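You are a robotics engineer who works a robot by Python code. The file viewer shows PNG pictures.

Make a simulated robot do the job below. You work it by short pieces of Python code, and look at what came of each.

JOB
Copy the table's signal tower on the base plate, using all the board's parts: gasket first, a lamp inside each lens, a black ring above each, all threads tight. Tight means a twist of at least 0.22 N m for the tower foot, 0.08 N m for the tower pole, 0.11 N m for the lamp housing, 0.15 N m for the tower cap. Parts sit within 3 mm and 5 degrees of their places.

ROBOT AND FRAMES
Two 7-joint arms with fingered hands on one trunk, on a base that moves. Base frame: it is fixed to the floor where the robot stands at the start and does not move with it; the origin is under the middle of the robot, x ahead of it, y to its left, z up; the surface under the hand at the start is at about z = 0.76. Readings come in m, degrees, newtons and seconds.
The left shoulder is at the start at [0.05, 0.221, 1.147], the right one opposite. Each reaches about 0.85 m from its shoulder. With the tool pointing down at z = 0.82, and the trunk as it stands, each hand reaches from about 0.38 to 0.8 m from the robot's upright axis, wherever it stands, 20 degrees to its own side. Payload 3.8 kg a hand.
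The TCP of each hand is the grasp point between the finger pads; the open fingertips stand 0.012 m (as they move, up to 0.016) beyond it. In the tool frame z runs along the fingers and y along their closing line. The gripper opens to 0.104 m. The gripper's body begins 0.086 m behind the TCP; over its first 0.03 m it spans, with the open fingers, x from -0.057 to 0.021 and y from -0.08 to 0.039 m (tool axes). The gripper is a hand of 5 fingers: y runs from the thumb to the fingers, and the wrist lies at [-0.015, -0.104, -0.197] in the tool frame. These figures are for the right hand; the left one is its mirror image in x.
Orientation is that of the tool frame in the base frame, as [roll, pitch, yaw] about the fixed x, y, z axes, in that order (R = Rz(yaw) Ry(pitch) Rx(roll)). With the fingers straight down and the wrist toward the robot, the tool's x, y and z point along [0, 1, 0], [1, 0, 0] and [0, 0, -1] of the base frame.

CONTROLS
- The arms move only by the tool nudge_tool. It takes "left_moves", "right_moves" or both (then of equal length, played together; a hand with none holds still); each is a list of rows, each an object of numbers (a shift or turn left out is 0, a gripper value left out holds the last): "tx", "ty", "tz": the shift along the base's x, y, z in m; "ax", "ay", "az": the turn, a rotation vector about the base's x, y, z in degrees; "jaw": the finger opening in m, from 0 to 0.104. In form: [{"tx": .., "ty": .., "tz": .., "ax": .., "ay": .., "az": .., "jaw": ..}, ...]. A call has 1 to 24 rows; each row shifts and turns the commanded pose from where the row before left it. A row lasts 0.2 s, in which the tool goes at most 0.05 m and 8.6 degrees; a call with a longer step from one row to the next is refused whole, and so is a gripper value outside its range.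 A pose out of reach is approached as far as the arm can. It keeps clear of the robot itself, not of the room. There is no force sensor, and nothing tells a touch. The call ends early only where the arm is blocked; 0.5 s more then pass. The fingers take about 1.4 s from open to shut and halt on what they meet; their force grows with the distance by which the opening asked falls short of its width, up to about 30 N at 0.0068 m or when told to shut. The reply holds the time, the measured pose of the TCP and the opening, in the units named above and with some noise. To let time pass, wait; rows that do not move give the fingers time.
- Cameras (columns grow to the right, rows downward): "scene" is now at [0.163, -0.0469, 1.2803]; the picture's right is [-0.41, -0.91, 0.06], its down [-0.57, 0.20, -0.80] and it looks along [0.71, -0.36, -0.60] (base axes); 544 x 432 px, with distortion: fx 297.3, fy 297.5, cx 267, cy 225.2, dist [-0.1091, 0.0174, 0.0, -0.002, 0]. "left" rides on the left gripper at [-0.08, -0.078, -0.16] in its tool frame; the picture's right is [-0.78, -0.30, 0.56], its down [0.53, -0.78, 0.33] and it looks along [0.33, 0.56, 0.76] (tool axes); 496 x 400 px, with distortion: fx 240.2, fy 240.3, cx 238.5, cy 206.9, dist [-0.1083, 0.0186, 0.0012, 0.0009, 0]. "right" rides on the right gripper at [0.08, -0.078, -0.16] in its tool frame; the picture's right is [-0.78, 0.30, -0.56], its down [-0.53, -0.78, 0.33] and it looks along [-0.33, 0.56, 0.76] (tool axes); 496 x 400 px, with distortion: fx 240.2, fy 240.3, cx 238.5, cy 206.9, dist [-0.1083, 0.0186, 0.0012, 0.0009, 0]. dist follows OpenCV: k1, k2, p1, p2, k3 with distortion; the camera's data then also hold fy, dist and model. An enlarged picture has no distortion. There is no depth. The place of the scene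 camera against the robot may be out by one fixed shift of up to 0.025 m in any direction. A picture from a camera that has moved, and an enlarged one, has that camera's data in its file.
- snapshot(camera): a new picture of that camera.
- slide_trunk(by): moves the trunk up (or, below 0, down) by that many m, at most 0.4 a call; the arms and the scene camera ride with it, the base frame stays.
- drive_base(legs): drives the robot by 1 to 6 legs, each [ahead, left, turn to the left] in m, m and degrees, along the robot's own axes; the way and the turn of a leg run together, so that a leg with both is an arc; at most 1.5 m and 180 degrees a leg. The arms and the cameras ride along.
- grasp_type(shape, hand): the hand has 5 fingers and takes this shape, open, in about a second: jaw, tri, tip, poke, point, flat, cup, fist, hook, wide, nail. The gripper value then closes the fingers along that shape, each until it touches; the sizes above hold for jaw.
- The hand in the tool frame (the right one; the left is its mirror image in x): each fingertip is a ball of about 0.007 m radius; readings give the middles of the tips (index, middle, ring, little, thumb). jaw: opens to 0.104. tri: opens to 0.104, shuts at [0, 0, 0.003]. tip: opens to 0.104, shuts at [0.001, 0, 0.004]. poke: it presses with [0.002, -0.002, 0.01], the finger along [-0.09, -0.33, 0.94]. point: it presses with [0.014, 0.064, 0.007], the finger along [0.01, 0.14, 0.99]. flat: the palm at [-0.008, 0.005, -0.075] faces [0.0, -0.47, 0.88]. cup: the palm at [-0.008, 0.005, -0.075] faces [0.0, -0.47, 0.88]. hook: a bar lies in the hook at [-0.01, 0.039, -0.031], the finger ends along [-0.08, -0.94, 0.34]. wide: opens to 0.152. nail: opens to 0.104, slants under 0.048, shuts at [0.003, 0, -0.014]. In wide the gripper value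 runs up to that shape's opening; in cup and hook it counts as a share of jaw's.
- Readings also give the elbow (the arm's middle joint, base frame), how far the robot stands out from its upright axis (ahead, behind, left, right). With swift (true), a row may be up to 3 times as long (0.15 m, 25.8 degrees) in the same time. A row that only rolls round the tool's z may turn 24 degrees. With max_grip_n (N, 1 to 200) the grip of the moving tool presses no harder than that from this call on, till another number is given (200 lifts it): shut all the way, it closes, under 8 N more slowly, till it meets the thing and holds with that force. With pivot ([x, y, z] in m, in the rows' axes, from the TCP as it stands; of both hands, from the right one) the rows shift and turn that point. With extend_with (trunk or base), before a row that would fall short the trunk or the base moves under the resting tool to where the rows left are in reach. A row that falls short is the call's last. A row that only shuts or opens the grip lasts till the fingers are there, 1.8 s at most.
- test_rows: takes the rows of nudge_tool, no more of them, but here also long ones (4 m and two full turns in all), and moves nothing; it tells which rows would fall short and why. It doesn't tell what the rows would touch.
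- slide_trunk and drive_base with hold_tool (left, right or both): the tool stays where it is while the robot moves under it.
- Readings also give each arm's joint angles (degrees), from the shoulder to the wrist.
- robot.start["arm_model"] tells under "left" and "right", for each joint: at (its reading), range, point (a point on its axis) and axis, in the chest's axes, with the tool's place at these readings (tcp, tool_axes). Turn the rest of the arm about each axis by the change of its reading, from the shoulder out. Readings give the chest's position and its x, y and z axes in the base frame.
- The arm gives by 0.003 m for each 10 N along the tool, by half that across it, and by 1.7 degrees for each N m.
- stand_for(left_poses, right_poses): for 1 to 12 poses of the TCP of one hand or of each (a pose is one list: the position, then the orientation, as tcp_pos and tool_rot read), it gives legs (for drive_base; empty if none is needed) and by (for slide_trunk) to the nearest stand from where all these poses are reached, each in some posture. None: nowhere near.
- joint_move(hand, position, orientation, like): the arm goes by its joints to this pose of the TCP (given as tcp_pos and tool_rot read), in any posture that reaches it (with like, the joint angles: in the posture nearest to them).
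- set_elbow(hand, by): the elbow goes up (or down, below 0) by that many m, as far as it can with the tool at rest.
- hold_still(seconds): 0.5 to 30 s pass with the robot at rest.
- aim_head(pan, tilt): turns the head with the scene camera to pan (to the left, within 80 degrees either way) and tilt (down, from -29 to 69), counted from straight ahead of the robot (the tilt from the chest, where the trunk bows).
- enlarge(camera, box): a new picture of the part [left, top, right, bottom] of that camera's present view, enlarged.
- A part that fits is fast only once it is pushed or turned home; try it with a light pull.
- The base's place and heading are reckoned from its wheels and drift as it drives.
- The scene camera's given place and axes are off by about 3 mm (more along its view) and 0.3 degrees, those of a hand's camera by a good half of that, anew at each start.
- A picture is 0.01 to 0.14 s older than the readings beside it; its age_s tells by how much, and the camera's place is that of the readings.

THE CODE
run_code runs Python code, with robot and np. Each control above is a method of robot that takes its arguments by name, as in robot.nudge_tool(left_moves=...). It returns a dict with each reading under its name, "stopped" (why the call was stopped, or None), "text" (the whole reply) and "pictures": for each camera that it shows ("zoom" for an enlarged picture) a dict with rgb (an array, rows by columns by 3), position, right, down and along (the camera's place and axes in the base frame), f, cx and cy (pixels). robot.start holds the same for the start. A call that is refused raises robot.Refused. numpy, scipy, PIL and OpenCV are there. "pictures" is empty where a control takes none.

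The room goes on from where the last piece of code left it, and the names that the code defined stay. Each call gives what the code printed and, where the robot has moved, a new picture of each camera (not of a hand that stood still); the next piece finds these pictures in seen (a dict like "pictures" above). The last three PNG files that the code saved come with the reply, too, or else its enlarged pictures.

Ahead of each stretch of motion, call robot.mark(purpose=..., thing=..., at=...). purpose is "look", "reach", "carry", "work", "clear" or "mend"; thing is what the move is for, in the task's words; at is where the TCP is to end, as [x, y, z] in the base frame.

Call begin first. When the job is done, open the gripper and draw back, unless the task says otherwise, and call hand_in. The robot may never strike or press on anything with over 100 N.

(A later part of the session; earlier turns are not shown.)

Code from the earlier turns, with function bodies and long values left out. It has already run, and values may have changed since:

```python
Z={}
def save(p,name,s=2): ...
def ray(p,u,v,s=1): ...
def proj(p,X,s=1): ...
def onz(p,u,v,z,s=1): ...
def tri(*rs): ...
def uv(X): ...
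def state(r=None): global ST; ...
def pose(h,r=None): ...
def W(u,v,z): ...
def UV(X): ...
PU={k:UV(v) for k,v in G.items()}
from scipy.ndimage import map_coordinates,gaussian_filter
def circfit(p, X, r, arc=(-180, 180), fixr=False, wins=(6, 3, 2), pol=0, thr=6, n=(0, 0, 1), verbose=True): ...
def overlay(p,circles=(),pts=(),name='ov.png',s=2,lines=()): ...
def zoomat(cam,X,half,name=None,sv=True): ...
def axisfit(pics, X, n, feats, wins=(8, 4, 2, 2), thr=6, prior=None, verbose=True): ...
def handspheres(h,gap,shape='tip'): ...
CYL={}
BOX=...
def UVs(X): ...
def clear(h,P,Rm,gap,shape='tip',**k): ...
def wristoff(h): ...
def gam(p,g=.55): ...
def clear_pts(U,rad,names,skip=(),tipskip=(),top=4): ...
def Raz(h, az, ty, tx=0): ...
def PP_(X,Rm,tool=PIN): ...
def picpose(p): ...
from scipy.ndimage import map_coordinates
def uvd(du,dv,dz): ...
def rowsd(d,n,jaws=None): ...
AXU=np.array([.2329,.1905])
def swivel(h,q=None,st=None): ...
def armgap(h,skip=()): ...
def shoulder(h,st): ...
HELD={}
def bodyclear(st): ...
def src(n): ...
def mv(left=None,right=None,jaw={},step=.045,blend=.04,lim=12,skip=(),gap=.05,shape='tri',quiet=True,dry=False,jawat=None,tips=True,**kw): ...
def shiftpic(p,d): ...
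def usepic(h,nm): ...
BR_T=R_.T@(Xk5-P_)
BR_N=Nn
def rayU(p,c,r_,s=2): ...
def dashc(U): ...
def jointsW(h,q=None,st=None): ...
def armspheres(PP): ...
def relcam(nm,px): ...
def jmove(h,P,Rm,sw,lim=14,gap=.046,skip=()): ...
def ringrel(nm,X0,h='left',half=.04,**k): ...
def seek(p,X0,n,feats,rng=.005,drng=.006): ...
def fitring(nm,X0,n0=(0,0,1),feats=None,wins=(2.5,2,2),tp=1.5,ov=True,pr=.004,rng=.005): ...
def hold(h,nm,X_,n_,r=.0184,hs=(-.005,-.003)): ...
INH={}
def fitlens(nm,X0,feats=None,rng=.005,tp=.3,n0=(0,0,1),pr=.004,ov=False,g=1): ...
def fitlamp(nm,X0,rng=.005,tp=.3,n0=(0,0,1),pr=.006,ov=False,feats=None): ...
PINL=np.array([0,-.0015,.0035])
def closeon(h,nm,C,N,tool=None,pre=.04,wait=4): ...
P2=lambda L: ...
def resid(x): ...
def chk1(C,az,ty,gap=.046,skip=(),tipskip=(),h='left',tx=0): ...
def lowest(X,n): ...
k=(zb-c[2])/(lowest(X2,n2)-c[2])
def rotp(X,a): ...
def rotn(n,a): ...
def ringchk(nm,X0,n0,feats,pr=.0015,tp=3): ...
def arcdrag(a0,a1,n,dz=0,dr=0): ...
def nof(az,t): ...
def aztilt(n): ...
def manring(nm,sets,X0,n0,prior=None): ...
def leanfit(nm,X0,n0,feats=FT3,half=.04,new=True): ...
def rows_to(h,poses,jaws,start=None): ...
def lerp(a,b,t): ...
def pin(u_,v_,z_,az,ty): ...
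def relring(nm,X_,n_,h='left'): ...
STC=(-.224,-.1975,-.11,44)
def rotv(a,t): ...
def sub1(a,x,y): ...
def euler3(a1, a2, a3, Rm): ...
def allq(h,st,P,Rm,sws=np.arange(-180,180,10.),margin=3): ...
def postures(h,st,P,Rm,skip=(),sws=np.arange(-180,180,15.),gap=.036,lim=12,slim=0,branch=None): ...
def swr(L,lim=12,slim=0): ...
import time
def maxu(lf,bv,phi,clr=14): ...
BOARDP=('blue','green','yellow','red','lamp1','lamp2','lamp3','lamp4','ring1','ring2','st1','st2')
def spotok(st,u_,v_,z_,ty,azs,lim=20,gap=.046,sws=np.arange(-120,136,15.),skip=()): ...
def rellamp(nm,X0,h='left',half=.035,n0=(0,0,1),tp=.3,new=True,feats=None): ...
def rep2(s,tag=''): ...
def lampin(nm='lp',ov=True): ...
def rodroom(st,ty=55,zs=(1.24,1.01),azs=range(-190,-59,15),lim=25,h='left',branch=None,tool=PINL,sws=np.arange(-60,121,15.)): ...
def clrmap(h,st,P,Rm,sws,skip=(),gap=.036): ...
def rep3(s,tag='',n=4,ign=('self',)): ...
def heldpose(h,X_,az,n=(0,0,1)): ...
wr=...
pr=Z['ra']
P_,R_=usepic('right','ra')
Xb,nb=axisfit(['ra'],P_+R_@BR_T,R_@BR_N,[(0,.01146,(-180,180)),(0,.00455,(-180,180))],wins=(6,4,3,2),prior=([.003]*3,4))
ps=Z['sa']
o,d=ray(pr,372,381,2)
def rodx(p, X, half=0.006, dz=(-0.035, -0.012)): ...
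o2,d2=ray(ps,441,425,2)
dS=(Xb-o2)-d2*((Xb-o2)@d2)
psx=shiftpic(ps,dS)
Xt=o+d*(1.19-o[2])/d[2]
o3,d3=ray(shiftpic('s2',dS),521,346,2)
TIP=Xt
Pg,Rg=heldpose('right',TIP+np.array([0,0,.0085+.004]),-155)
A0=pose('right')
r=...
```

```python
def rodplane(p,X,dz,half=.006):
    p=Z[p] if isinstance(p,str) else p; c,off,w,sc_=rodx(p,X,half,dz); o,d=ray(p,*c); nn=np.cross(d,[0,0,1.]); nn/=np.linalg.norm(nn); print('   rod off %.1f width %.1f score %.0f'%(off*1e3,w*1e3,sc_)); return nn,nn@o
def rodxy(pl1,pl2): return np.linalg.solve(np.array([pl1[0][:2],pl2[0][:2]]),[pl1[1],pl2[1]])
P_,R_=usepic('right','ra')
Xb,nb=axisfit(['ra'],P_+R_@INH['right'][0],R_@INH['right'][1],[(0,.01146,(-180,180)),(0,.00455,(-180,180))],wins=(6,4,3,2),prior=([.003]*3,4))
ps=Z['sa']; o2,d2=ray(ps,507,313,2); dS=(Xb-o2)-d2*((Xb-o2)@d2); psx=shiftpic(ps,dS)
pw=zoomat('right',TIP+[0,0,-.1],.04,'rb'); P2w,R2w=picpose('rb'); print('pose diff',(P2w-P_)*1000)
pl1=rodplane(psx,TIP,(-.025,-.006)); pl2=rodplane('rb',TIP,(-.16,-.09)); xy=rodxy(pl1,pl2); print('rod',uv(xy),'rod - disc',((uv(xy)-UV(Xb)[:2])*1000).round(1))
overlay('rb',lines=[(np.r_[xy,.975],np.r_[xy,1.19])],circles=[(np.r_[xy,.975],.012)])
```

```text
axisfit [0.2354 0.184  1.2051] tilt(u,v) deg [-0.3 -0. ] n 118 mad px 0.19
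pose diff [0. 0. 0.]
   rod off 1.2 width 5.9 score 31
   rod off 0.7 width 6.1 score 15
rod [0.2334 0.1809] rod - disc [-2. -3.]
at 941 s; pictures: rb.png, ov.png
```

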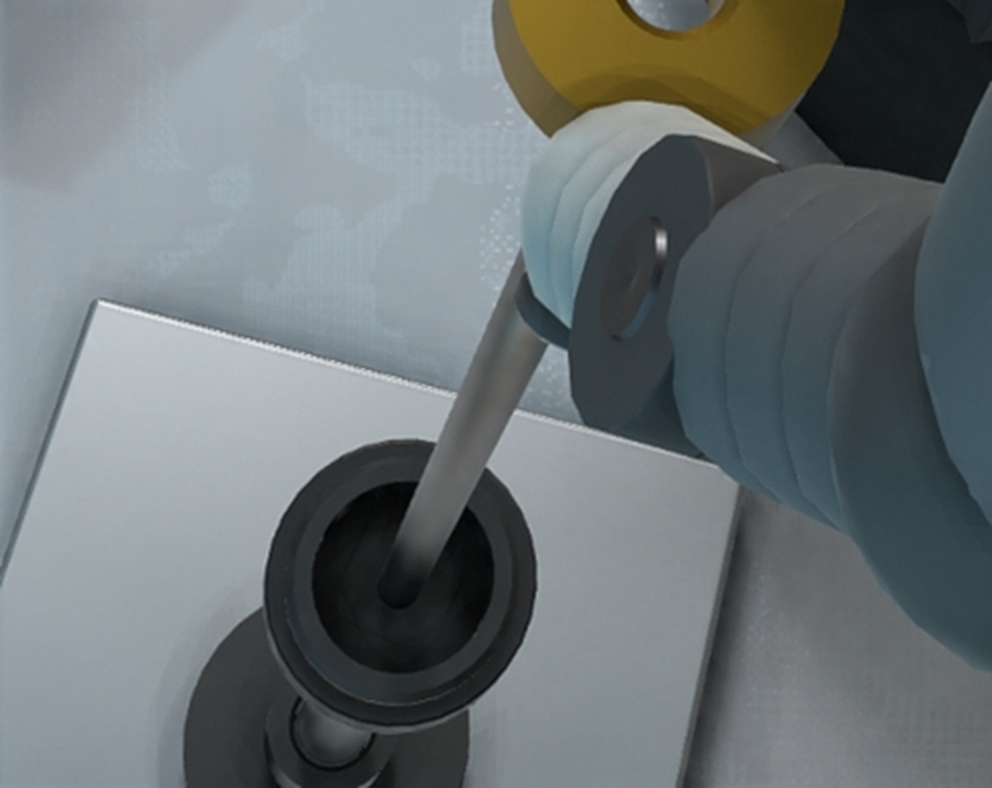

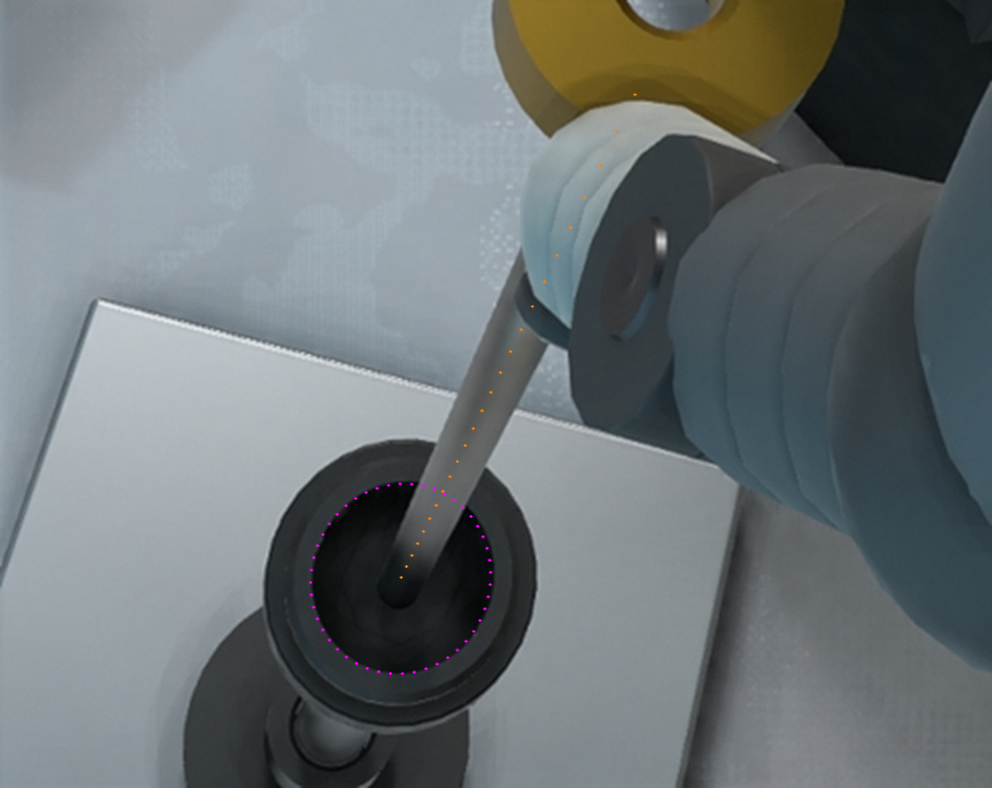

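```python
r=robot.nudge_tool(right_moves=rowsd(uvd(-.002,-.003,-.002),1)+rowsd(uvd(0,0,-.003),1)); state(r)
FH=[(0,.012,(-180,180)),(-.003,.0183,[(-180,-100),(100,180)])]
def houfit2(h,nm,X0,half=.035):
    zoomat(h,X0,half,nm,sv=False); pg=gam(nm,.6); Xs=seek(pg,X0,(0,0,1),FH,.006,0); X_,r_=circfit(pg,onz(pg,*proj(pg,Xs)[0],X0[2]),.012,wins=(3,2,2),thr=2.5); return X_
P_,R_=pose('right'); zoomat('right',P_+R_@INH['right'][0],.025,'ra'); P_,R_=usepic('right','ra')
Xb,nb=axisfit(['ra'],P_+R_@INH['right'][0],R_@INH['right'][1],[(0,.01146,(-180,180)),(0,.00455,(-180,180))],wins=(6,4,3,2),prior=([.003]*3,4))
Xh=houfit2('right','rb',np.r_[xy,.975]); print('housing - disc',((UV(Xh)-UV(Xb))*1000).round(1))
zoomat('scene',TIP+uvd(0,0,.004),.025,'sa')
```

```text
axisfit [0.2315 0.1819 1.1984] tilt(u,v) deg [-0.3 -0.2] n 122 mad px 0.16
circle [0.2326 0.1822 0.975 ] dia 24.17 n 82 mad 0.02
housing - disc [   1.1    0.3 -223.4]
at 942 s; pictures: scene, right, ra.png, sa.png
```

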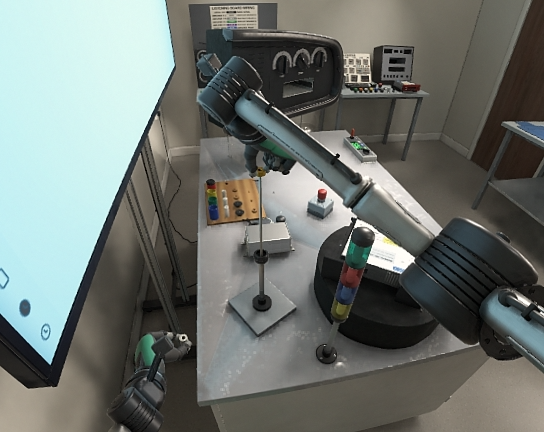

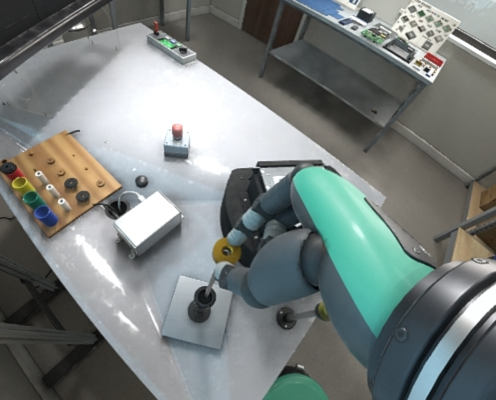

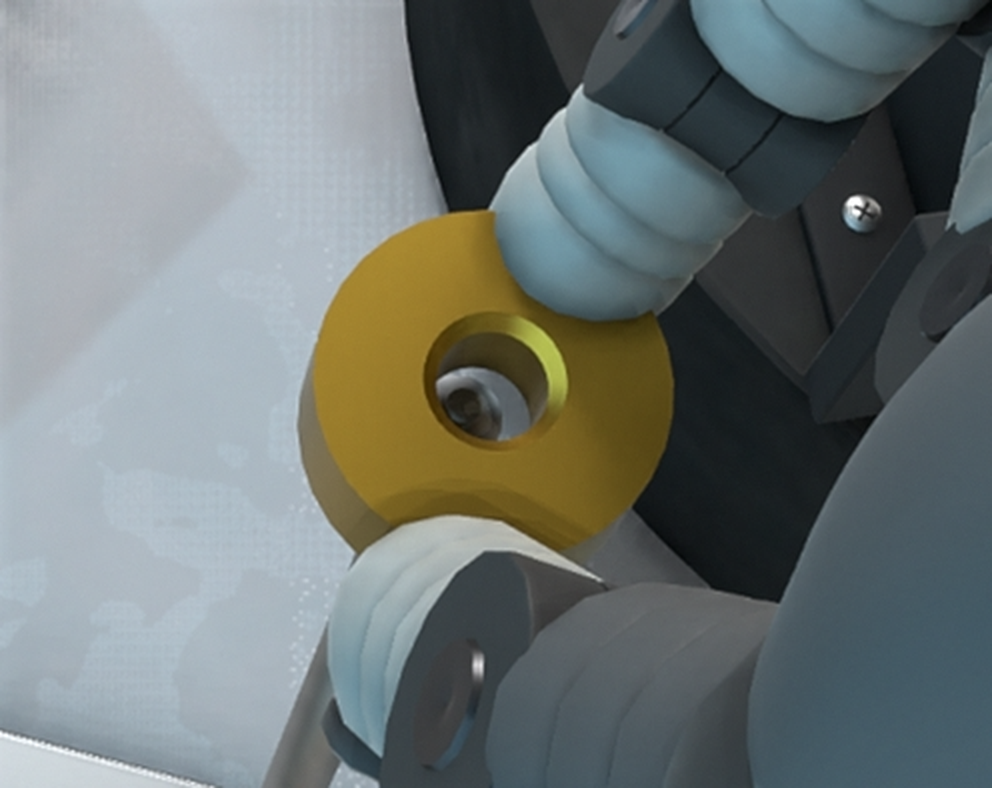

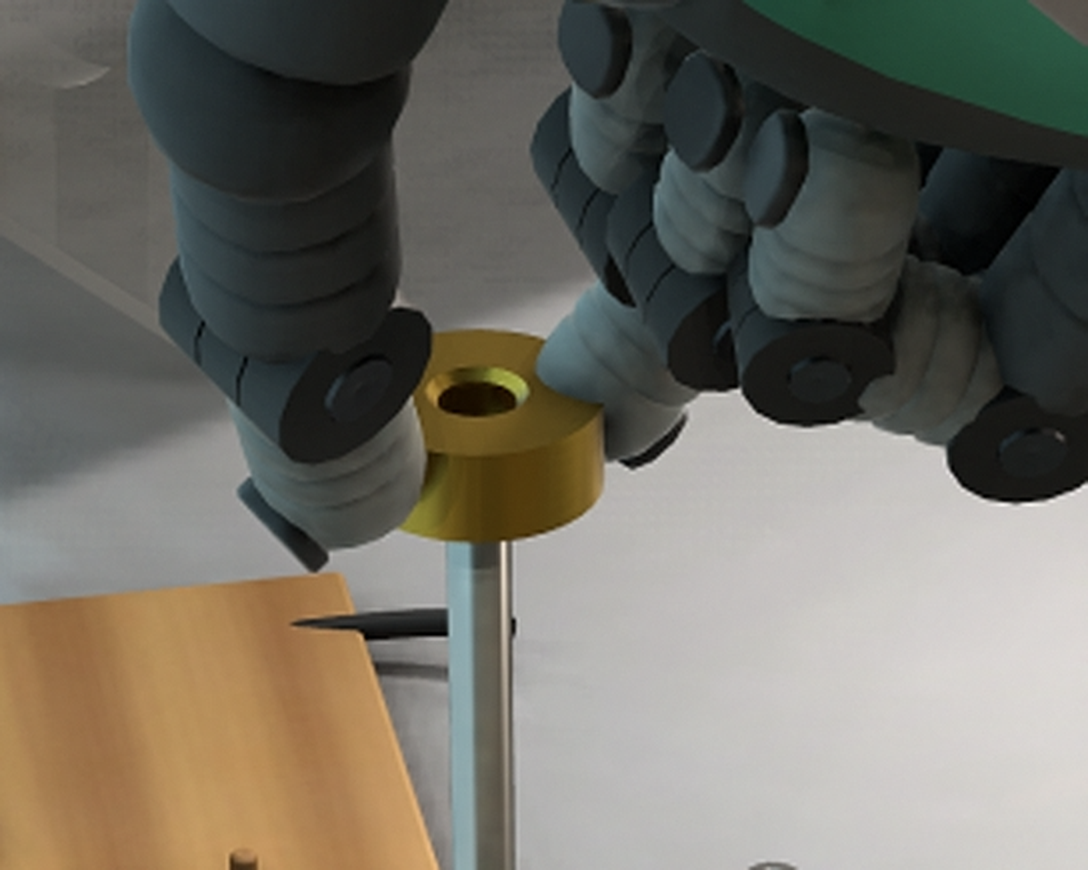

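```python
rows=rowsd(uvd(.0009,.0003,-.002),1)+rowsd(uvd(0,0,-.008),2)+rowsd(uvd(0,0,-.008),1)+rowsd(uvd(0,0,-.048),4)
r=robot.nudge_tool(right_moves=rows); state(r); print(r['stopped'],swivel('right'),armgap('right',skip=('rod',)))
P_,R_=pose('right'); zoomat('right',P_+R_@INH['right'][0],.04,'ra'); P_,R_=usepic('right','ra')
Xb,nb=axisfit(['ra'],P_+R_@INH['right'][0],R_@INH['right'][1],[(0,.01146,(-180,180)),(0,.00455,(-120,120))],wins=(6,4,3,2),prior=([.003]*3,4)); print(R_.T@(Xb-P_),R_.T@nb)
Xh=houfit2('right','rb',Xh); print('housing - disc',((UV(Xh)-UV(Xb))*1000).round(1))
zoomat('scene',Xb+uvd(0,0,.03),.06,'sa')
```

```text
None (45.1, 0.154) [(94.2, 'model', 'fore'), (158.7, 'screen', 'wr')]
axisfit [0.2314 0.1821 1.1315] tilt(u,v) deg [ 0.2 -1. ] n 105 mad px 0.08
[ 0.0034 -0.0001  0.0018] [ 0.4037 -0.0425 -0.9139]
circle [0.2327 0.1828 0.975 ] dia 24.32 n 81 mad 0.02
housing - disc [   1.2    0.8 -156.5]
at 944 s; pictures: scene, right, ra.png, sa.png
```

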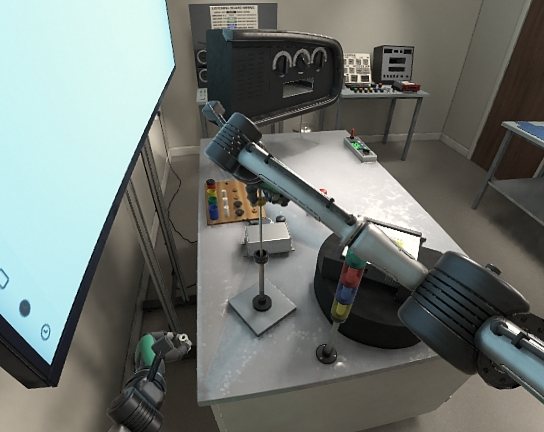

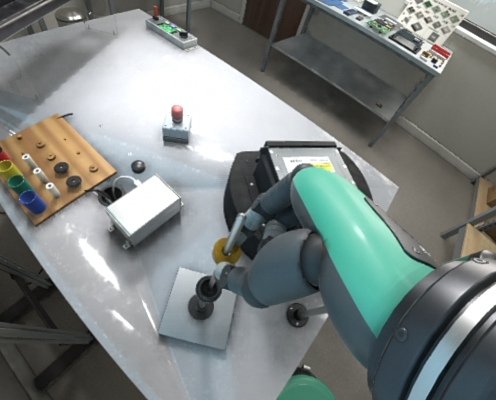

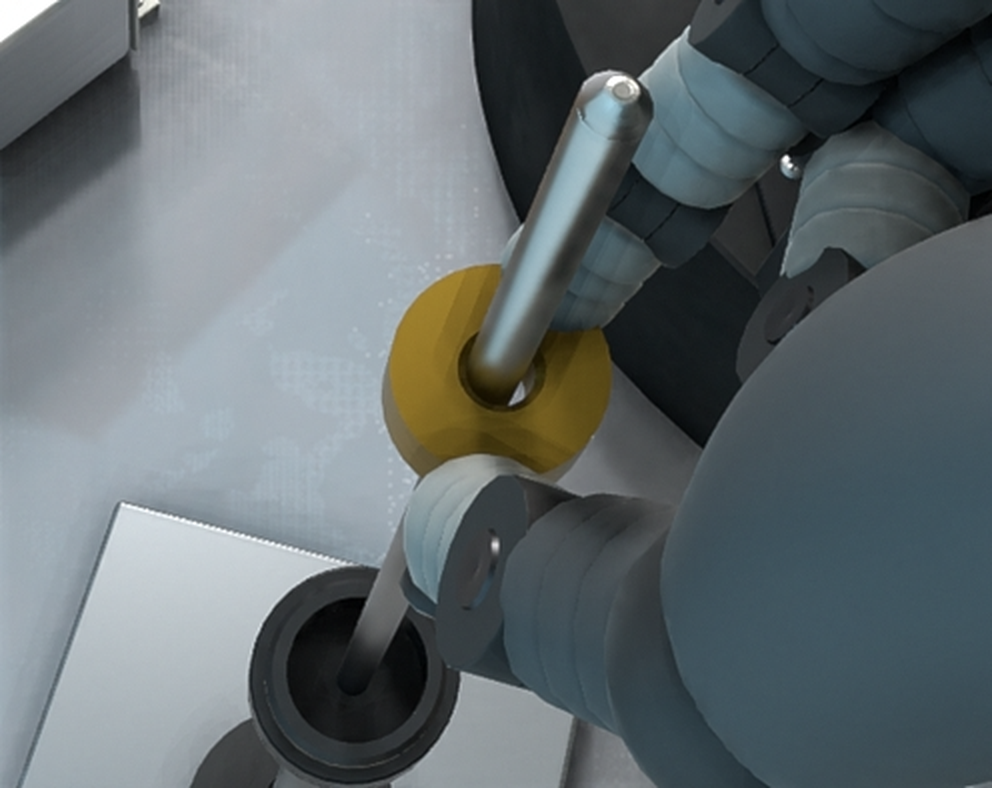

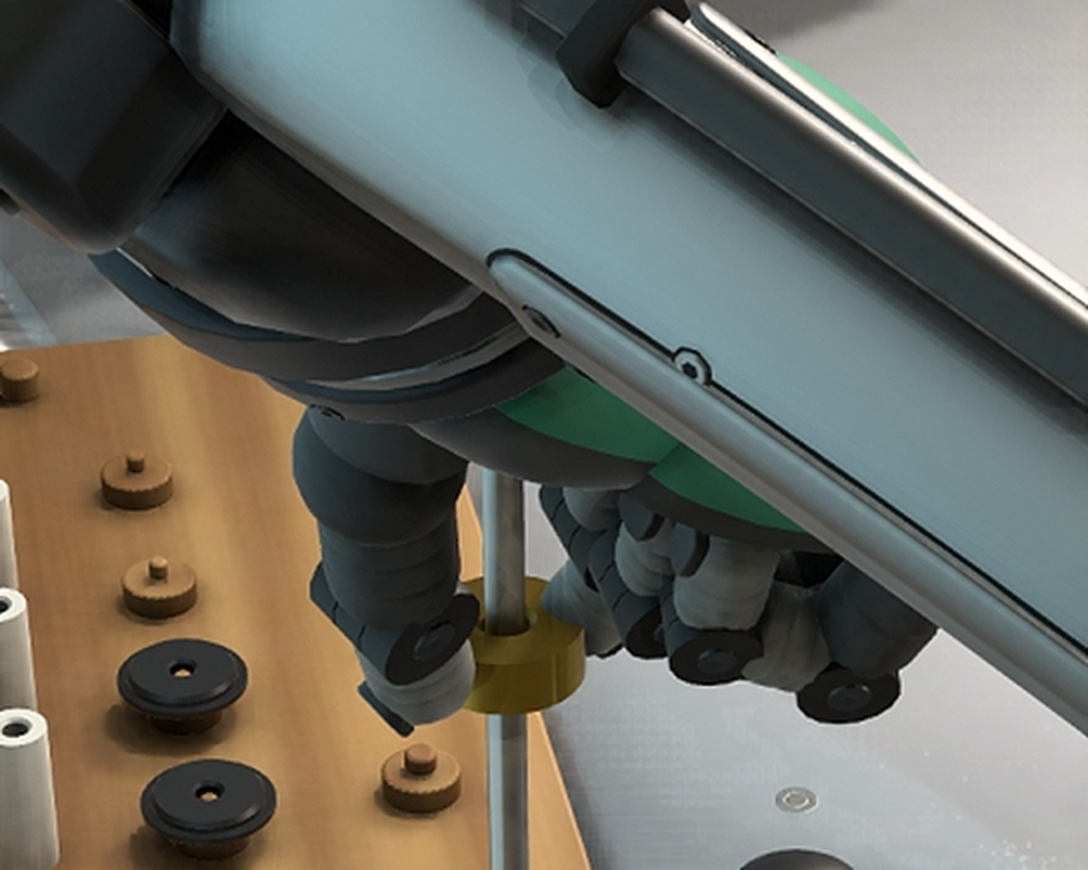

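```python
dzt=.992-Xb[2]
rows=rowsd(uvd(.0008,.0004,-.012),1)+rowsd(uvd(.0003,.0002,dzt+.012+.012),6)+rowsd(uvd(0,0,-.012),2)
print(robot.test_rows(right_moves=rows)['text'][:30])
r=robot.nudge_tool(right_moves=rows); state(r); print(r['stopped'],swivel('right'),armgap('right',skip=('rod',)))
P_,R_=pose('right'); zoomat('right',P_+R_@INH['right'][0],.035,'ra',sv=False); save(gam('ra',.7),'ra.png'); P_,R_=usepic('right','ra')
Xb,nb=axisfit(['ra'],P_+R_@INH['right'][0],R_@INH['right'][1],[(0,.01146,(-180,180)),(0,.00455,(-120,120))],wins=(6,4,3,2),prior=([.003]*3,4)); print(R_.T@(Xb-P_),R_.T@nb)
zoomat('left',Xb+uvd(0,0,-.01),.04,'la'); zoomat('scene',Xb,.05,'sa')
```

```text
every row is in reach
right fi
None (46.2, 0.125) [(77.8, 'model', 'fore'), (158.8, 'screen', 'wr')]
axisfit [0.2323 0.182  0.9923] tilt(u,v) deg [-1.4  2.4] n 103 mad px 0.11
[ 0.0037 -0.0004  0.001 ] [ 0.357  -0.001  -0.9341]
at 947 s; pictures: scene, right, ra.png, la.png, sa.png
```

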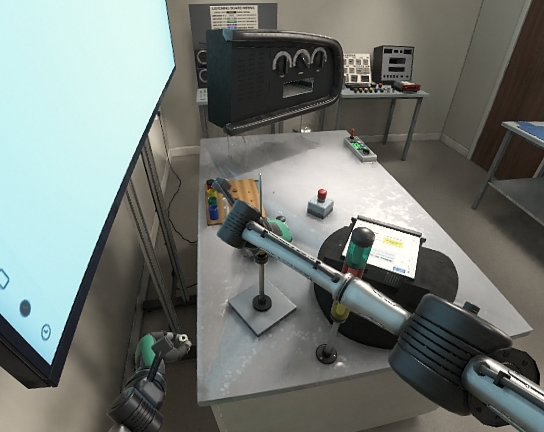

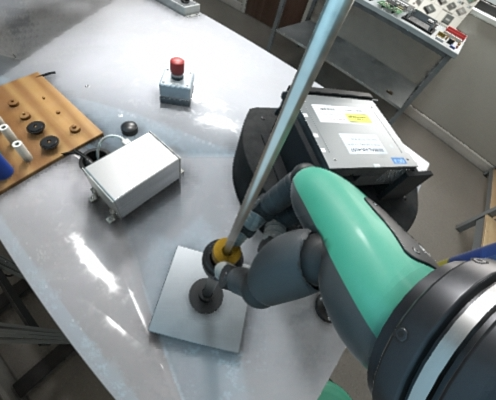

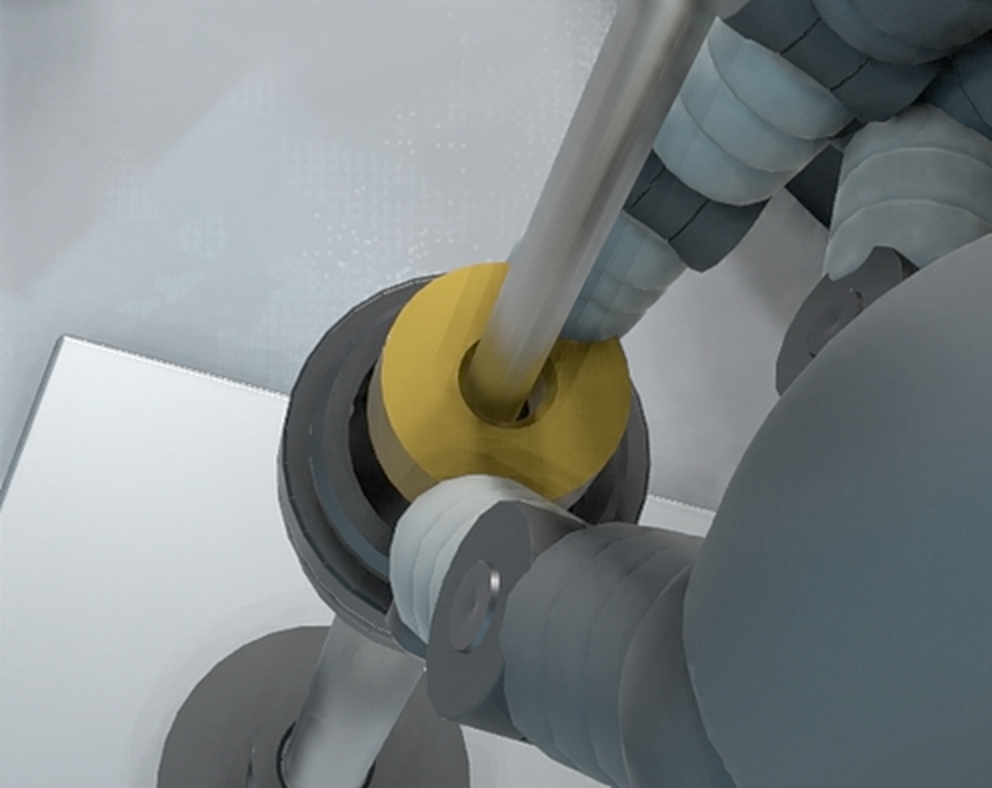

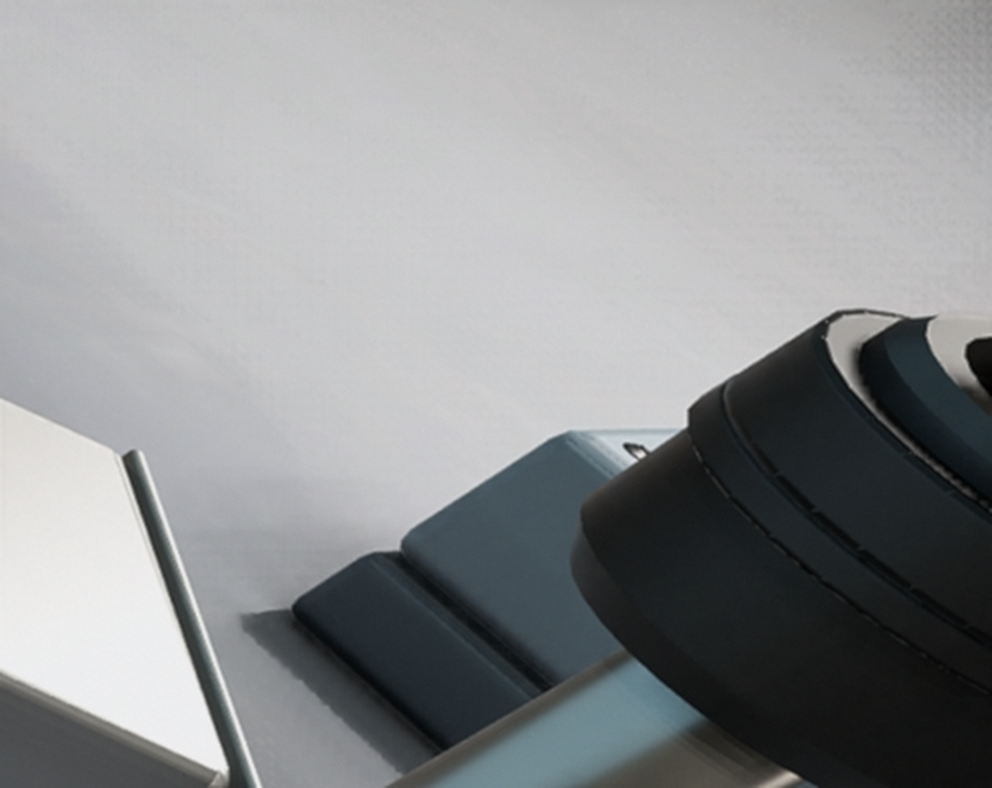

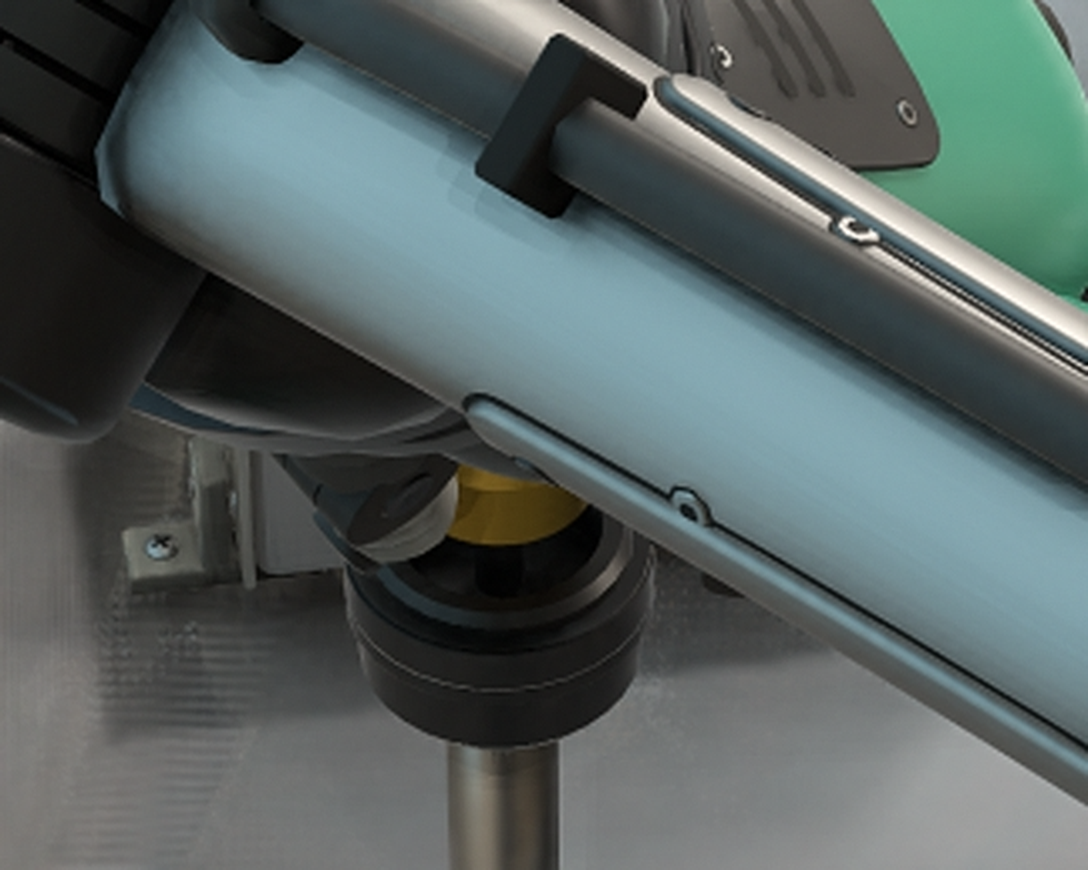

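```python
r=robot.nudge_tool(right_moves=rowsd(uvd(.0005,0,-.005),2)+[dict(jaw=.036)]); state(r); print(r['stopped'],r['right_finger_gap'])
HELD.pop('right',None)
zoomat('right',W(.2327,.1825,.976),.03,'ra',sv=False); save(gam('ra',.6),'ra.png'); zoomat('scene',W(*AXU,.975),.035,'sa',sv=False); save(gam('sa',.6),'sa.png')
```

```text
None 0.0358
at 948 s; pictures: scene, right, ra.png, sa.png
```

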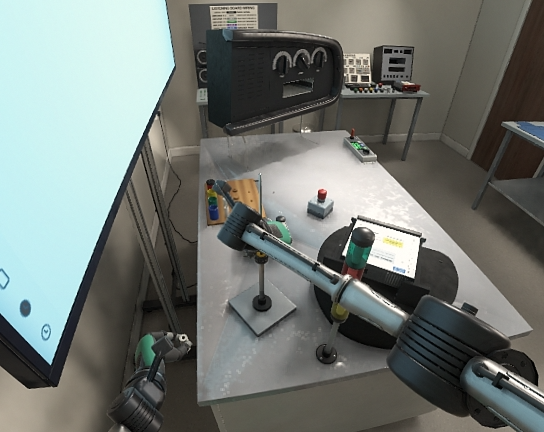

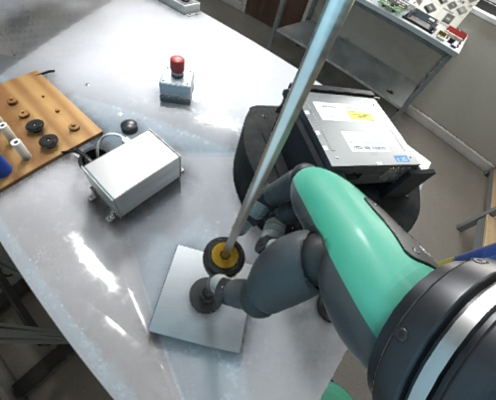

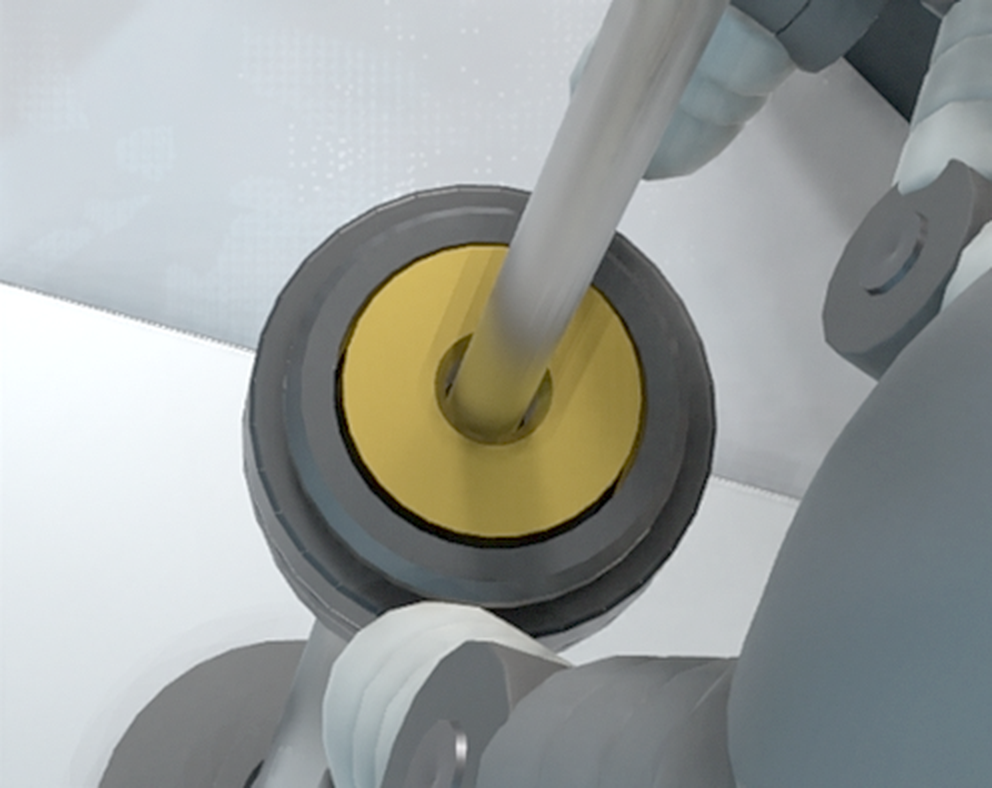

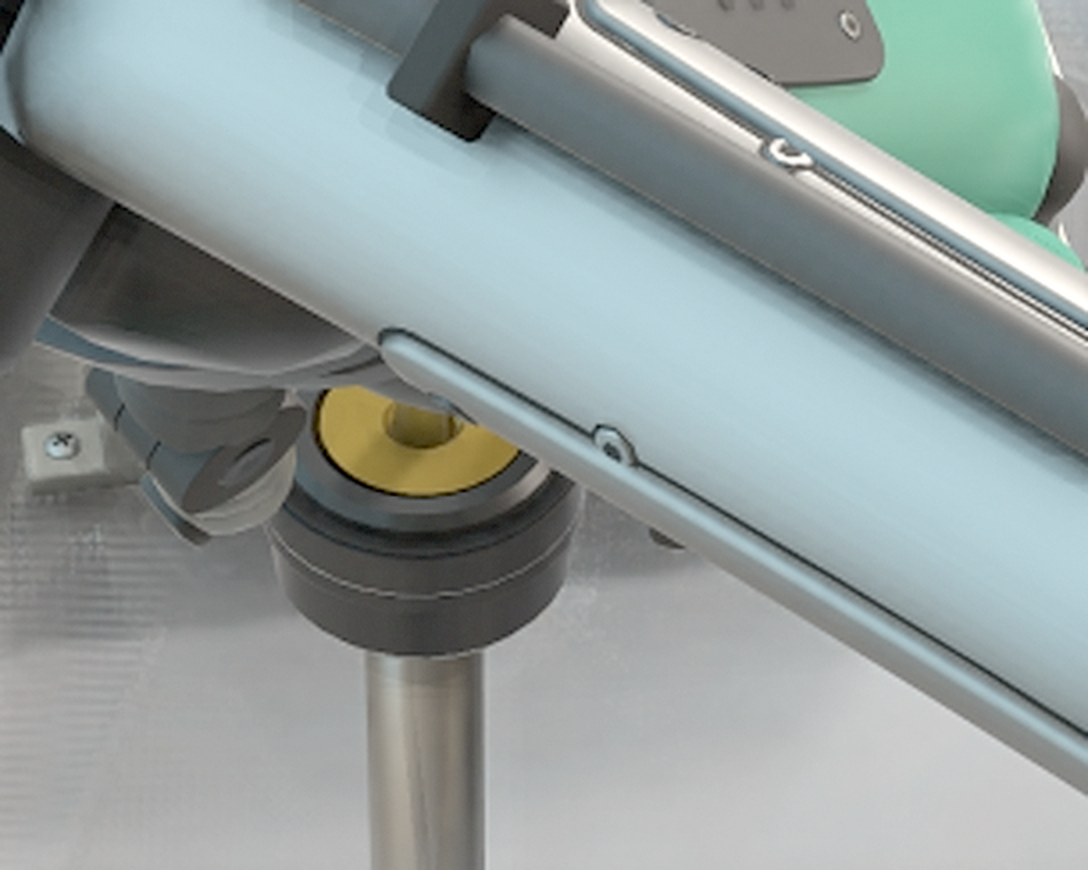

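```python
AXU=(.2329,.1905) if False else AXU
SW2=np.array([5.,20,35]); t0=time.time(); res=[]
for lf in (.05,.1,.15):
  for phi in (15,30,45):
    for bv in (.28,.33,.38,.43):
      for bu in (-.40,-.36,-.32):
        st=(lf,bu,bv,phi)
        if bodyclear(st)[0]<20: continue
        Sx=UV(shoulder('left',st)); reach=np.sqrt(max(.612**2-(Sx[2]-.92)**2,0))+.19; umax=Sx[0]+np.sqrt(max(reach**2-(Sx[1]-.07)**2,0))
        for az in (-165,-150,-135):
            M=np.min([clrmap('left',st,*PP_(W(*AXU,z),Raz('left',az,50)),SW2) for z in (1.24,1.12,1.01)],0); res.append((M.min(),round(umax,3),st,az,M.round(0),Sx.round(2),bodyclear(st)))
for r_ in sorted(res,key=lambda x:-x[0])[:25]: print(*r_)
print(time.time()-t0)
```

```text
82.9 0.48 (0.05, -0.4, 0.43, 45) -150 [119. 119.  83.] [-0.22  0.3   1.2 ] (85.0, 'bench', 'base')
80.3 0.442 (0.1, -0.4, 0.43, 45) -150 [ 94. 111.  80.] [-0.23  0.29  1.25] (85.0, 'bench', 'base')
77.8 0.453 (0.05, -0.4, 0.43, 30) -165 [96. 96. 78.] [-0.26  0.26  1.2 ] (55.1, 'bench', 'base')
74.6 0.399 (0.15, -0.4, 0.43, 45) -150 [75. 93. 84.] [-0.23  0.29  1.3 ] (85.0, 'bench', 'base')
74.0 0.48 (0.05, -0.4, 0.43, 45) -135 [79. 79. 74.] [-0.22  0.3   1.2 ] (85.0, 'bench', 'base')
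73.4 0.439 (0.15, -0.36, 0.43, 45) -135 [79. 79. 73.] [-0.19  0.29  1.3 ] (55.4, 'cab', 'base')
72.9 0.411 (0.1, -0.4, 0.43, 30) -165 [77. 96. 73.] [-0.27  0.25  1.25] (55.1, 'bench', 'base')
72.2 0.399 (0.15, -0.4, 0.43, 45) -135 [79. 79. 72.] [-0.23  0.29  1.3 ] (85.0, 'bench', 'base')
70.0 0.442 (0.1, -0.4, 0.43, 45) -135 [79. 79. 70.] [-0.23  0.29  1.25] (85.0, 'bench', 'base')
70.0 0.482 (0.1, -0.36, 0.43, 45) -135 [79. 79. 70.] [-0.19  0.29  1.25] (55.4, 'cab', 'base')
66.7 0.45 (0.05, -0.36, 0.43, 15) -165 [82. 96. 67.] [-0.27  0.23  1.2 ] (33.2, 'bench', 'base')
64.8 0.482 (0.1, -0.36, 0.43, 45) -150 [65. 78. 81.] [-0.19  0.29  1.25] (55.4, 'cab', 'base')
63.2 0.453 (0.05, -0.4, 0.43, 30) -150 [119. 114.  63.] [-0.26  0.26  1.2 ] (55.1, 'bench', 'base')
62.3 0.368 (0.15, -0.4, 0.43, 30) -165 [62. 96. 72.] [-0.27  0.25  1.3 ] (55.1, 'bench', 'base')
60.8 0.493 (0.05, -0.36, 0.43, 30) -150 [102. 112.  61.] [-0.22  0.26  1.2 ] (83.9, 'cab', 'base')
60.4 0.407 (0.1, -0.36, 0.43, 15) -165 [70. 96. 60.] [-0.28  0.22  1.25] (33.2, 'bench', 'base')
59.2 0.442 (0.1, -0.4, 0.43, 45) -165 [59. 83. 93.] [-0.23  0.29  1.25] (85.0, 'bench', 'base')
58.5 0.368 (0.15, -0.4, 0.43, 30) -150 [ 89. 114.  58.] [-0.27  0.25  1.3 ] (55.1, 'bench', 'base')
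57.9 0.411 (0.1, -0.4, 0.43, 30) -150 [104. 113.  58.] [-0.27  0.25  1.25] (55.1, 'bench', 'base')
57.6 0.494 (0.05, -0.4, 0.38, 45) -150 [101. 109.  58.] [-0.22  0.25  1.2 ] (95.4, 'cab', 'base')
57.1 0.451 (0.1, -0.36, 0.43, 30) -150 [ 79. 113.  57.] [-0.23  0.25  1.25] (83.9, 'cab', 'base')
56.8 0.408 (0.15, -0.36, 0.43, 30) -150 [ 62. 101.  57.] [-0.23  0.25  1.3 ] (83.9, 'cab', 'base')
55.9 0.363 (0.15, -0.36, 0.43, 15) -165 [60. 96. 56.] [-0.29  0.22  1.3 ] (33.2, 'bench', 'base')
52.9 0.419 (0.05, -0.4, 0.38, 15) -165 [84. 96. 53.] [-0.31  0.18  1.2 ] (38.7, 'bench', 'base')
52.9 0.447 (0.1, -0.32, 0.43, 15) -165 [53. 96. 59.] [-0.24  0.22  1.25] (62.2, 'bench', 'base')
14.3979172706604
at 948 s; pictures: none, as the robot has not moved
```

```python
X2=(.05,-.38,.42,45); print(bodyclear(X2),UV(shoulder('left',X2)))
CYL['built']=(*AXU,.0185,.95,1.19)
GU=np.arange(.255,.50,.015); GV=np.arange(.03,.146,.0165)
def feas(st,u_,v_,z_,ty,azs,sws,lim,gap=.046,dmax=.615):
    out=[]; Sx=shoulder('left',st)
    for az in azs:
        ok_=True
        for dz_ in (0,.06):
            P,Rm=PP_(W(u_,v_,z_+dz_),Raz('left',az,ty),PINL)
            if np.linalg.norm(P+Rm@wristoff('left')-Sx)>dmax: ok_=False; break
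            Pn,rad,names=handspheres('left',gap,'tip'); Xh_=UVs(P+Pn@Rm.T); c=clear_pts(Xh_,rad,names,top=3,skip=BOARDP)
            if any(x[0]<(8 if x[1] in('table','plate','box') else 25) for x in c): ok_=False; break
            if dz_==0:
                L=postures('left',st,P,Rm,branch=-1,sws=sws,skip=BOARDP)
                if len(set(x[0] for x in L if x[2][0]>=lim))<len(sws): ok_=False; break
        if ok_: out.append(az)
    return out
t0=time.time(); FC={}; FX={}
for u_ in GU:
    for v_ in GV:
        if clear_pts(np.array([[u_,v_,.77]]),np.array([.02]),['x'],skip=('table',),top=1)[0][0]<3: continue
        FC[(round(u_,3),round(v_,4))]=feas(STC,u_,v_,.80,52,range(-150,-59,10),np.array([15.,30]),12)
        FX[(round(u_,3),round(v_,4))]=feas(X2,u_,v_,.80,52,range(-200,-119,10),np.array([10.,35]),25)
print(time.time()-t0)
for v_ in GV[::-1]:
    print('%.3f'%v_,' '.join('%-9s'%(('%d/%d'%(-FC[k][0],-FC[k][-1]) if FC[k] else '.') if (k:=(round(u_,3),round(v_,4))) in FC else '#') for u_ in GU))
print()
for v_ in GV[::-1]:
    print('%.3f'%v_,' '.join('%-9s'%(('%d/%d'%(-FX[k][0],-FX[k][-1]) if FX[k] else '.') if (k:=(round(u_,3),round(v_,4))) in FX else '#') for u_ in GU))
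print('     ',' '.join('%-9.3f'%u_ for u_ in GU))
```

```text
(75.4, 'cab', 'base') [-0.1977  0.2895  1.1996]
14.100288152694702
0.146 #         #         #         #         #         #         #         110/110   120/110   130/110   140/110   140/110   140/110   140/110   140/110   140/110   140/110  
0.129 #         #         #         #         #         #         #         110/80    110/80    120/80    130/80    140/80    140/80    140/90    150/90    150/100   150/100  
0.113 #         #         #         #         #         #         #         100/60    110/60    110/60    120/60    150/60    150/60    150/100   150/100   150/100   150/110  
0.096 #         #         #         #         #         #         #         100/60    110/70    110/80    120/90    130/90    150/100   150/100   150/100   150/110   150/110  
0.080 #         #         #         #         #         #         #         100/70    100/80    110/90    120/90    120/90    130/100   150/100   150/110   150/110   150/120  
0.063 70/60     70/60     80/60     80/60     90/60     90/70     90/70     100/80    100/80    110/90    110/90    120/100   130/100   140/110   150/110   150/110   150/120  
0.046 70/60     70/60     80/60     80/60     90/60     90/70     90/70     100/80    100/80    110/90    110/90    120/100   130/100   130/110   150/110   150/120   150/120  
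0.030 70/60     70/60     80/60     80/60     90/70     90/70     90/80     100/80    100/90    110/90    110/90    120/100   120/100   130/110   140/110   150/120   150/120  

0.146 #         #         #         #         #         #         #         150/130   150/130   150/140   140/140   140/140   .         .         .         .         .        
0.129 #         #         #         #         #         #         #         160/130   160/140   160/140   170/140   170/150   170/150   170/160   170/160   170/170   .        
0.113 #         #         #         #         #         #         #         160/140   170/140   170/140   170/150   170/150   170/150   170/160   170/160   170/170   .        
0.096 #         #         #         #         #         #         #         170/140   170/140   180/150   180/150   180/150   180/160   180/160   180/170   180/170   .        
0.080 #         #         #         #         #         #         #         180/140   180/140   180/150   180/150   180/160   180/160   180/160   180/170   180/180   180/180  
0.063 200/120   200/130   200/130   190/130   190/130   190/140   190/140   190/140   190/150   190/150   190/150   190/160   190/160   190/170   190/170   190/180   .        
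0.046 200/130   200/130   200/130   200/140   200/140   200/140   200/140   200/150   190/150   190/150   190/160   190/160   190/170   190/170   190/180   190/180   190/190  
0.030 200/130   200/130   200/140   200/140   200/140   200/140   200/150   200/150   200/150   200/160   200/160   200/170   200/170   200/170   200/180   190/190   .        
      0.255     0.270     0.285     0.300     0.315     0.330     0.345     0.360     0.375     0.390     0.405     0.420     0.435     0.450     0.465     0.480     0.495
at 948 s; pictures: none, as the robot has not moved
```

```python
BOX.pop('plate',None); PC=np.array([PU[k][:2] for k in('pc1','pc2','pc3','pc4')]); pcc=PC.mean(0)
CYL['plate']=(*pcc,.072,.76,.775)
for i,c_ in enumerate(PC):
    dd=(c_-pcc)/np.linalg.norm(c_-pcc); CYL['plate%d'%i]=(*(pcc+dd*.052),.035,.76,.775); CYL['platec%d'%i]=(*(pcc+dd*.08),.017,.76,.775)
SC=shoulder('left',STC)
def boardpick(name,C,gap,gone,tys,azs=range(-185,-124,10),tipskip=(),dmax=.612):
    rows=[]
    for ty in tys:
        best=[]
        for az in azs:
            P,Rm=PP_(W(*C),Raz('left',az,ty),PINL); D=np.linalg.norm(P+Rm@wristoff('left')-SC)
            if D>dmax: continue
            c=clear('left',P,Rm,gap,'tip',skip=tuple(gone)+(name,),tipskip=('board','table')+tuple(tipskip),top=1)[0]; best.append((c[0],az,c[1],c[2],round(D,3)))
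        if best: rows.append((ty,max(best)))
    print(name,'gone',gone); [print('    ',r_) for r_ in rows]
boardpick('lamp1',(.6705,.118,.806),.028,(),(25,35,45,52))
boardpick('lamp2',(.7305,.118,.806),.028,('lamp1',),(25,35,45,52))
boardpick('ring1',(.6715,.1665,.784),.046,('lamp1','lamp2','ped1','rpeg1'),(15,22,30,40))
boardpick('ring1',(.6715,.1665,.784),.046,('ped1','rpeg1'),(10,15,22,30))
boardpick('ring2',(.7315,.1665,.784),.046,('lamp1','lamp2','ring1','ped2','rpeg2'),(22,28,35,40))
boardpick('ring2',(.7315,.1665,.784),.046,('lamp1','lamp2','ring1','blue','green','ped2','rpeg2'),(22,28,35,40))
boardpick('blue',(.6695,.067,.812),.048,('lamp1','lamp2','ring1'),(25,35,45,52))
boardpick('green',(.7295,.067,.812),.048,('lamp1','lamp2','ring1'),(25,35,45,52))
boardpick('yellow',(.7895,.067,.812),.048,('lamp1','lamp2','ring1','ring2','blue'),(30,35,40,45,52))
boardpick('yellow',(.7895,.067,.812),.048,('lamp1','lamp2','ring1','ring2','blue','green'),(30,35,40,45,52))
boardpick('lamp3',(.7905,.118,.806),.028,('lamp1','lamp2','ring1','ring2','blue','green'),(35,40,45,52))
boardpick('lamp3',(.7905,.118,.806),.028,('lamp1','lamp2','ring1','ring2','blue','green','yellow'),(35,40,45,52))
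boardpick('cap',(.6156,.3205,.768),.046,BOARDP+('capd','capt'),(15,25,35),azs=range(-165,-104,10))
```

```text
lamp1 gone ()
     (25, (-3.7, -125, 'blue', 'ring', np.float64(0.561)))
     (35, (-11.6, -125, 'blue', 'ring', np.float64(0.541)))
     (45, (-12.2, -185, 'blue', 'middle', np.float64(0.518)))
     (52, (-15.5, -185, 'blue', 'middle', np.float64(0.507)))
lamp2 gone ('lamp1',)
     (25, (-4.8, -135, 'green', 'ring', np.float64(0.604)))
     (35, (-11.6, -125, 'green', 'ring', np.float64(0.598)))
     (45, (-13.5, -185, 'blue', 'little', np.float64(0.568)))
     (52, (-15.8, -175, 'green', 'middle', np.float64(0.539)))
ring1 gone ('lamp1', 'lamp2', 'ped1', 'rpeg1')
     (15, (11.8, -185, 'blue', 'little', np.float64(0.6)))
     (22, (12.2, -185, 'lpeg1', 'ring', np.float64(0.587)))
     (30, (8.8, -185, 'lpeg1', 'ring', np.float64(0.572)))
     (40, (6.8, -185, 'lpeg1', 'middle', np.float64(0.554)))
ring1 gone ('ped1', 'rpeg1')
     (10, (6.6, -125, 'lamp2', 'little', np.float64(0.6)))
     (15, (1.0, -125, 'lamp2', 'little', np.float64(0.593)))
     (22, (-0.6, -125, 'lamp1', 'ring', np.float64(0.58)))
     (30, (-7.2, -125, 'lamp1', 'ring', np.float64(0.564)))
ring2 gone ('lamp1', 'lamp2', 'ring1', 'ped2', 'rpeg2')
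     (28, (5.7, -135, 'green', 'palm', np.float64(0.61)))
     (35, (-0.5, -175, 'blue', 'palm', np.float64(0.596)))
     (40, (-2.8, -185, 'blue', 'palm', np.float64(0.602)))
ring2 gone ('lamp1', 'lamp2', 'ring1', 'blue', 'green', 'ped2', 'rpeg2')
     (28, (10.0, -145, 'lpeg2', 'ring', np.float64(0.602)))
     (35, (8.3, -185, 'lpeg2', 'ring', np.float64(0.611)))
     (40, (6.8, -185, 'lpeg2', 'middle', np.float64(0.602)))
blue gone ('lamp1', 'lamp2', 'ring1')
     (25, (19.6, -185, 'green', 'tip', np.float64(0.534)))
     (35, (21.9, -185, 'boss1', 'tip', np.float64(0.512)))
     (45, (21.8, -185, 'boss1', 'tip', np.float64(0.491)))
     (52, (21.8, -175, 'boss1', 'tip', np.float64(0.462)))
green gone ('lamp1', 'lamp2', 'ring1')
     (25, (8.2, -185, 'blue', 'thumb', np.float64(0.586)))
     (35, (7.5, -185, 'blue', 'thumb', np.float64(0.564)))
     (45, (4.7, -185, 'blue', 'thumb', np.float64(0.543)))
     (52, (0.4, -185, 'blue', 'ring', np.float64(0.53)))
yellow gone ('lamp1', 'lamp2', 'ring1', 'ring2', 'blue')
     (35, (2.7, -175, 'green', 'thumb', np.float64(0.608)))
     (40, (6.2, -185, 'green', 'thumb', np.float64(0.607)))
     (45, (4.7, -185, 'green', 'thumb', np.float64(0.597)))
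     (52, (0.4, -185, 'green', 'ring', np.float64(0.584)))
yellow gone ('lamp1', 'lamp2', 'ring1', 'ring2', 'blue', 'green')
     (35, (18.4, -175, 'red', 'tip', np.float64(0.608)))
     (40, (19.6, -175, 'lamp3', 'tip', np.float64(0.596)))
     (45, (18.4, -175, 'lamp3', 'tip', np.float64(0.585)))
     (52, (17.2, -175, 'lamp3', 'tip', np.float64(0.571)))
lamp3 gone ('lamp1', 'lamp2', 'ring1', 'ring2', 'blue', 'green')
     (40, (-16.5, -155, 'yellow', 'ring', np.float64(0.609)))
     (45, (-15.3, -175, 'yellow', 'ring', np.float64(0.606)))
     (52, (-15.5, -185, 'yellow', 'middle', np.float64(0.608)))
lamp3 gone ('lamp1', 'lamp2', 'ring1', 'ring2', 'blue', 'green', 'yellow')
     (40, (11.8, -165, 'st2', 'index', np.float64(0.609)))
     (45, (16.7, -175, 'boss2', 'little', np.float64(0.606)))
     (52, (10.1, -165, 'boss3', 'little', np.float64(0.584)))
cap gone ('blue', 'green', 'yellow', 'red', 'lamp1', 'lamp2', 'lamp3', 'lamp4', 'ring1', 'ring2', 'st1', 'st2', 'capd', 'capt')
     (25, (12.1, -115, 'board', 'little', np.float64(0.61)))
     (35, (1.9, -105, 'board', 'little', np.float64(0.607)))
at 948 s; pictures: none, as the robot has not moved
```

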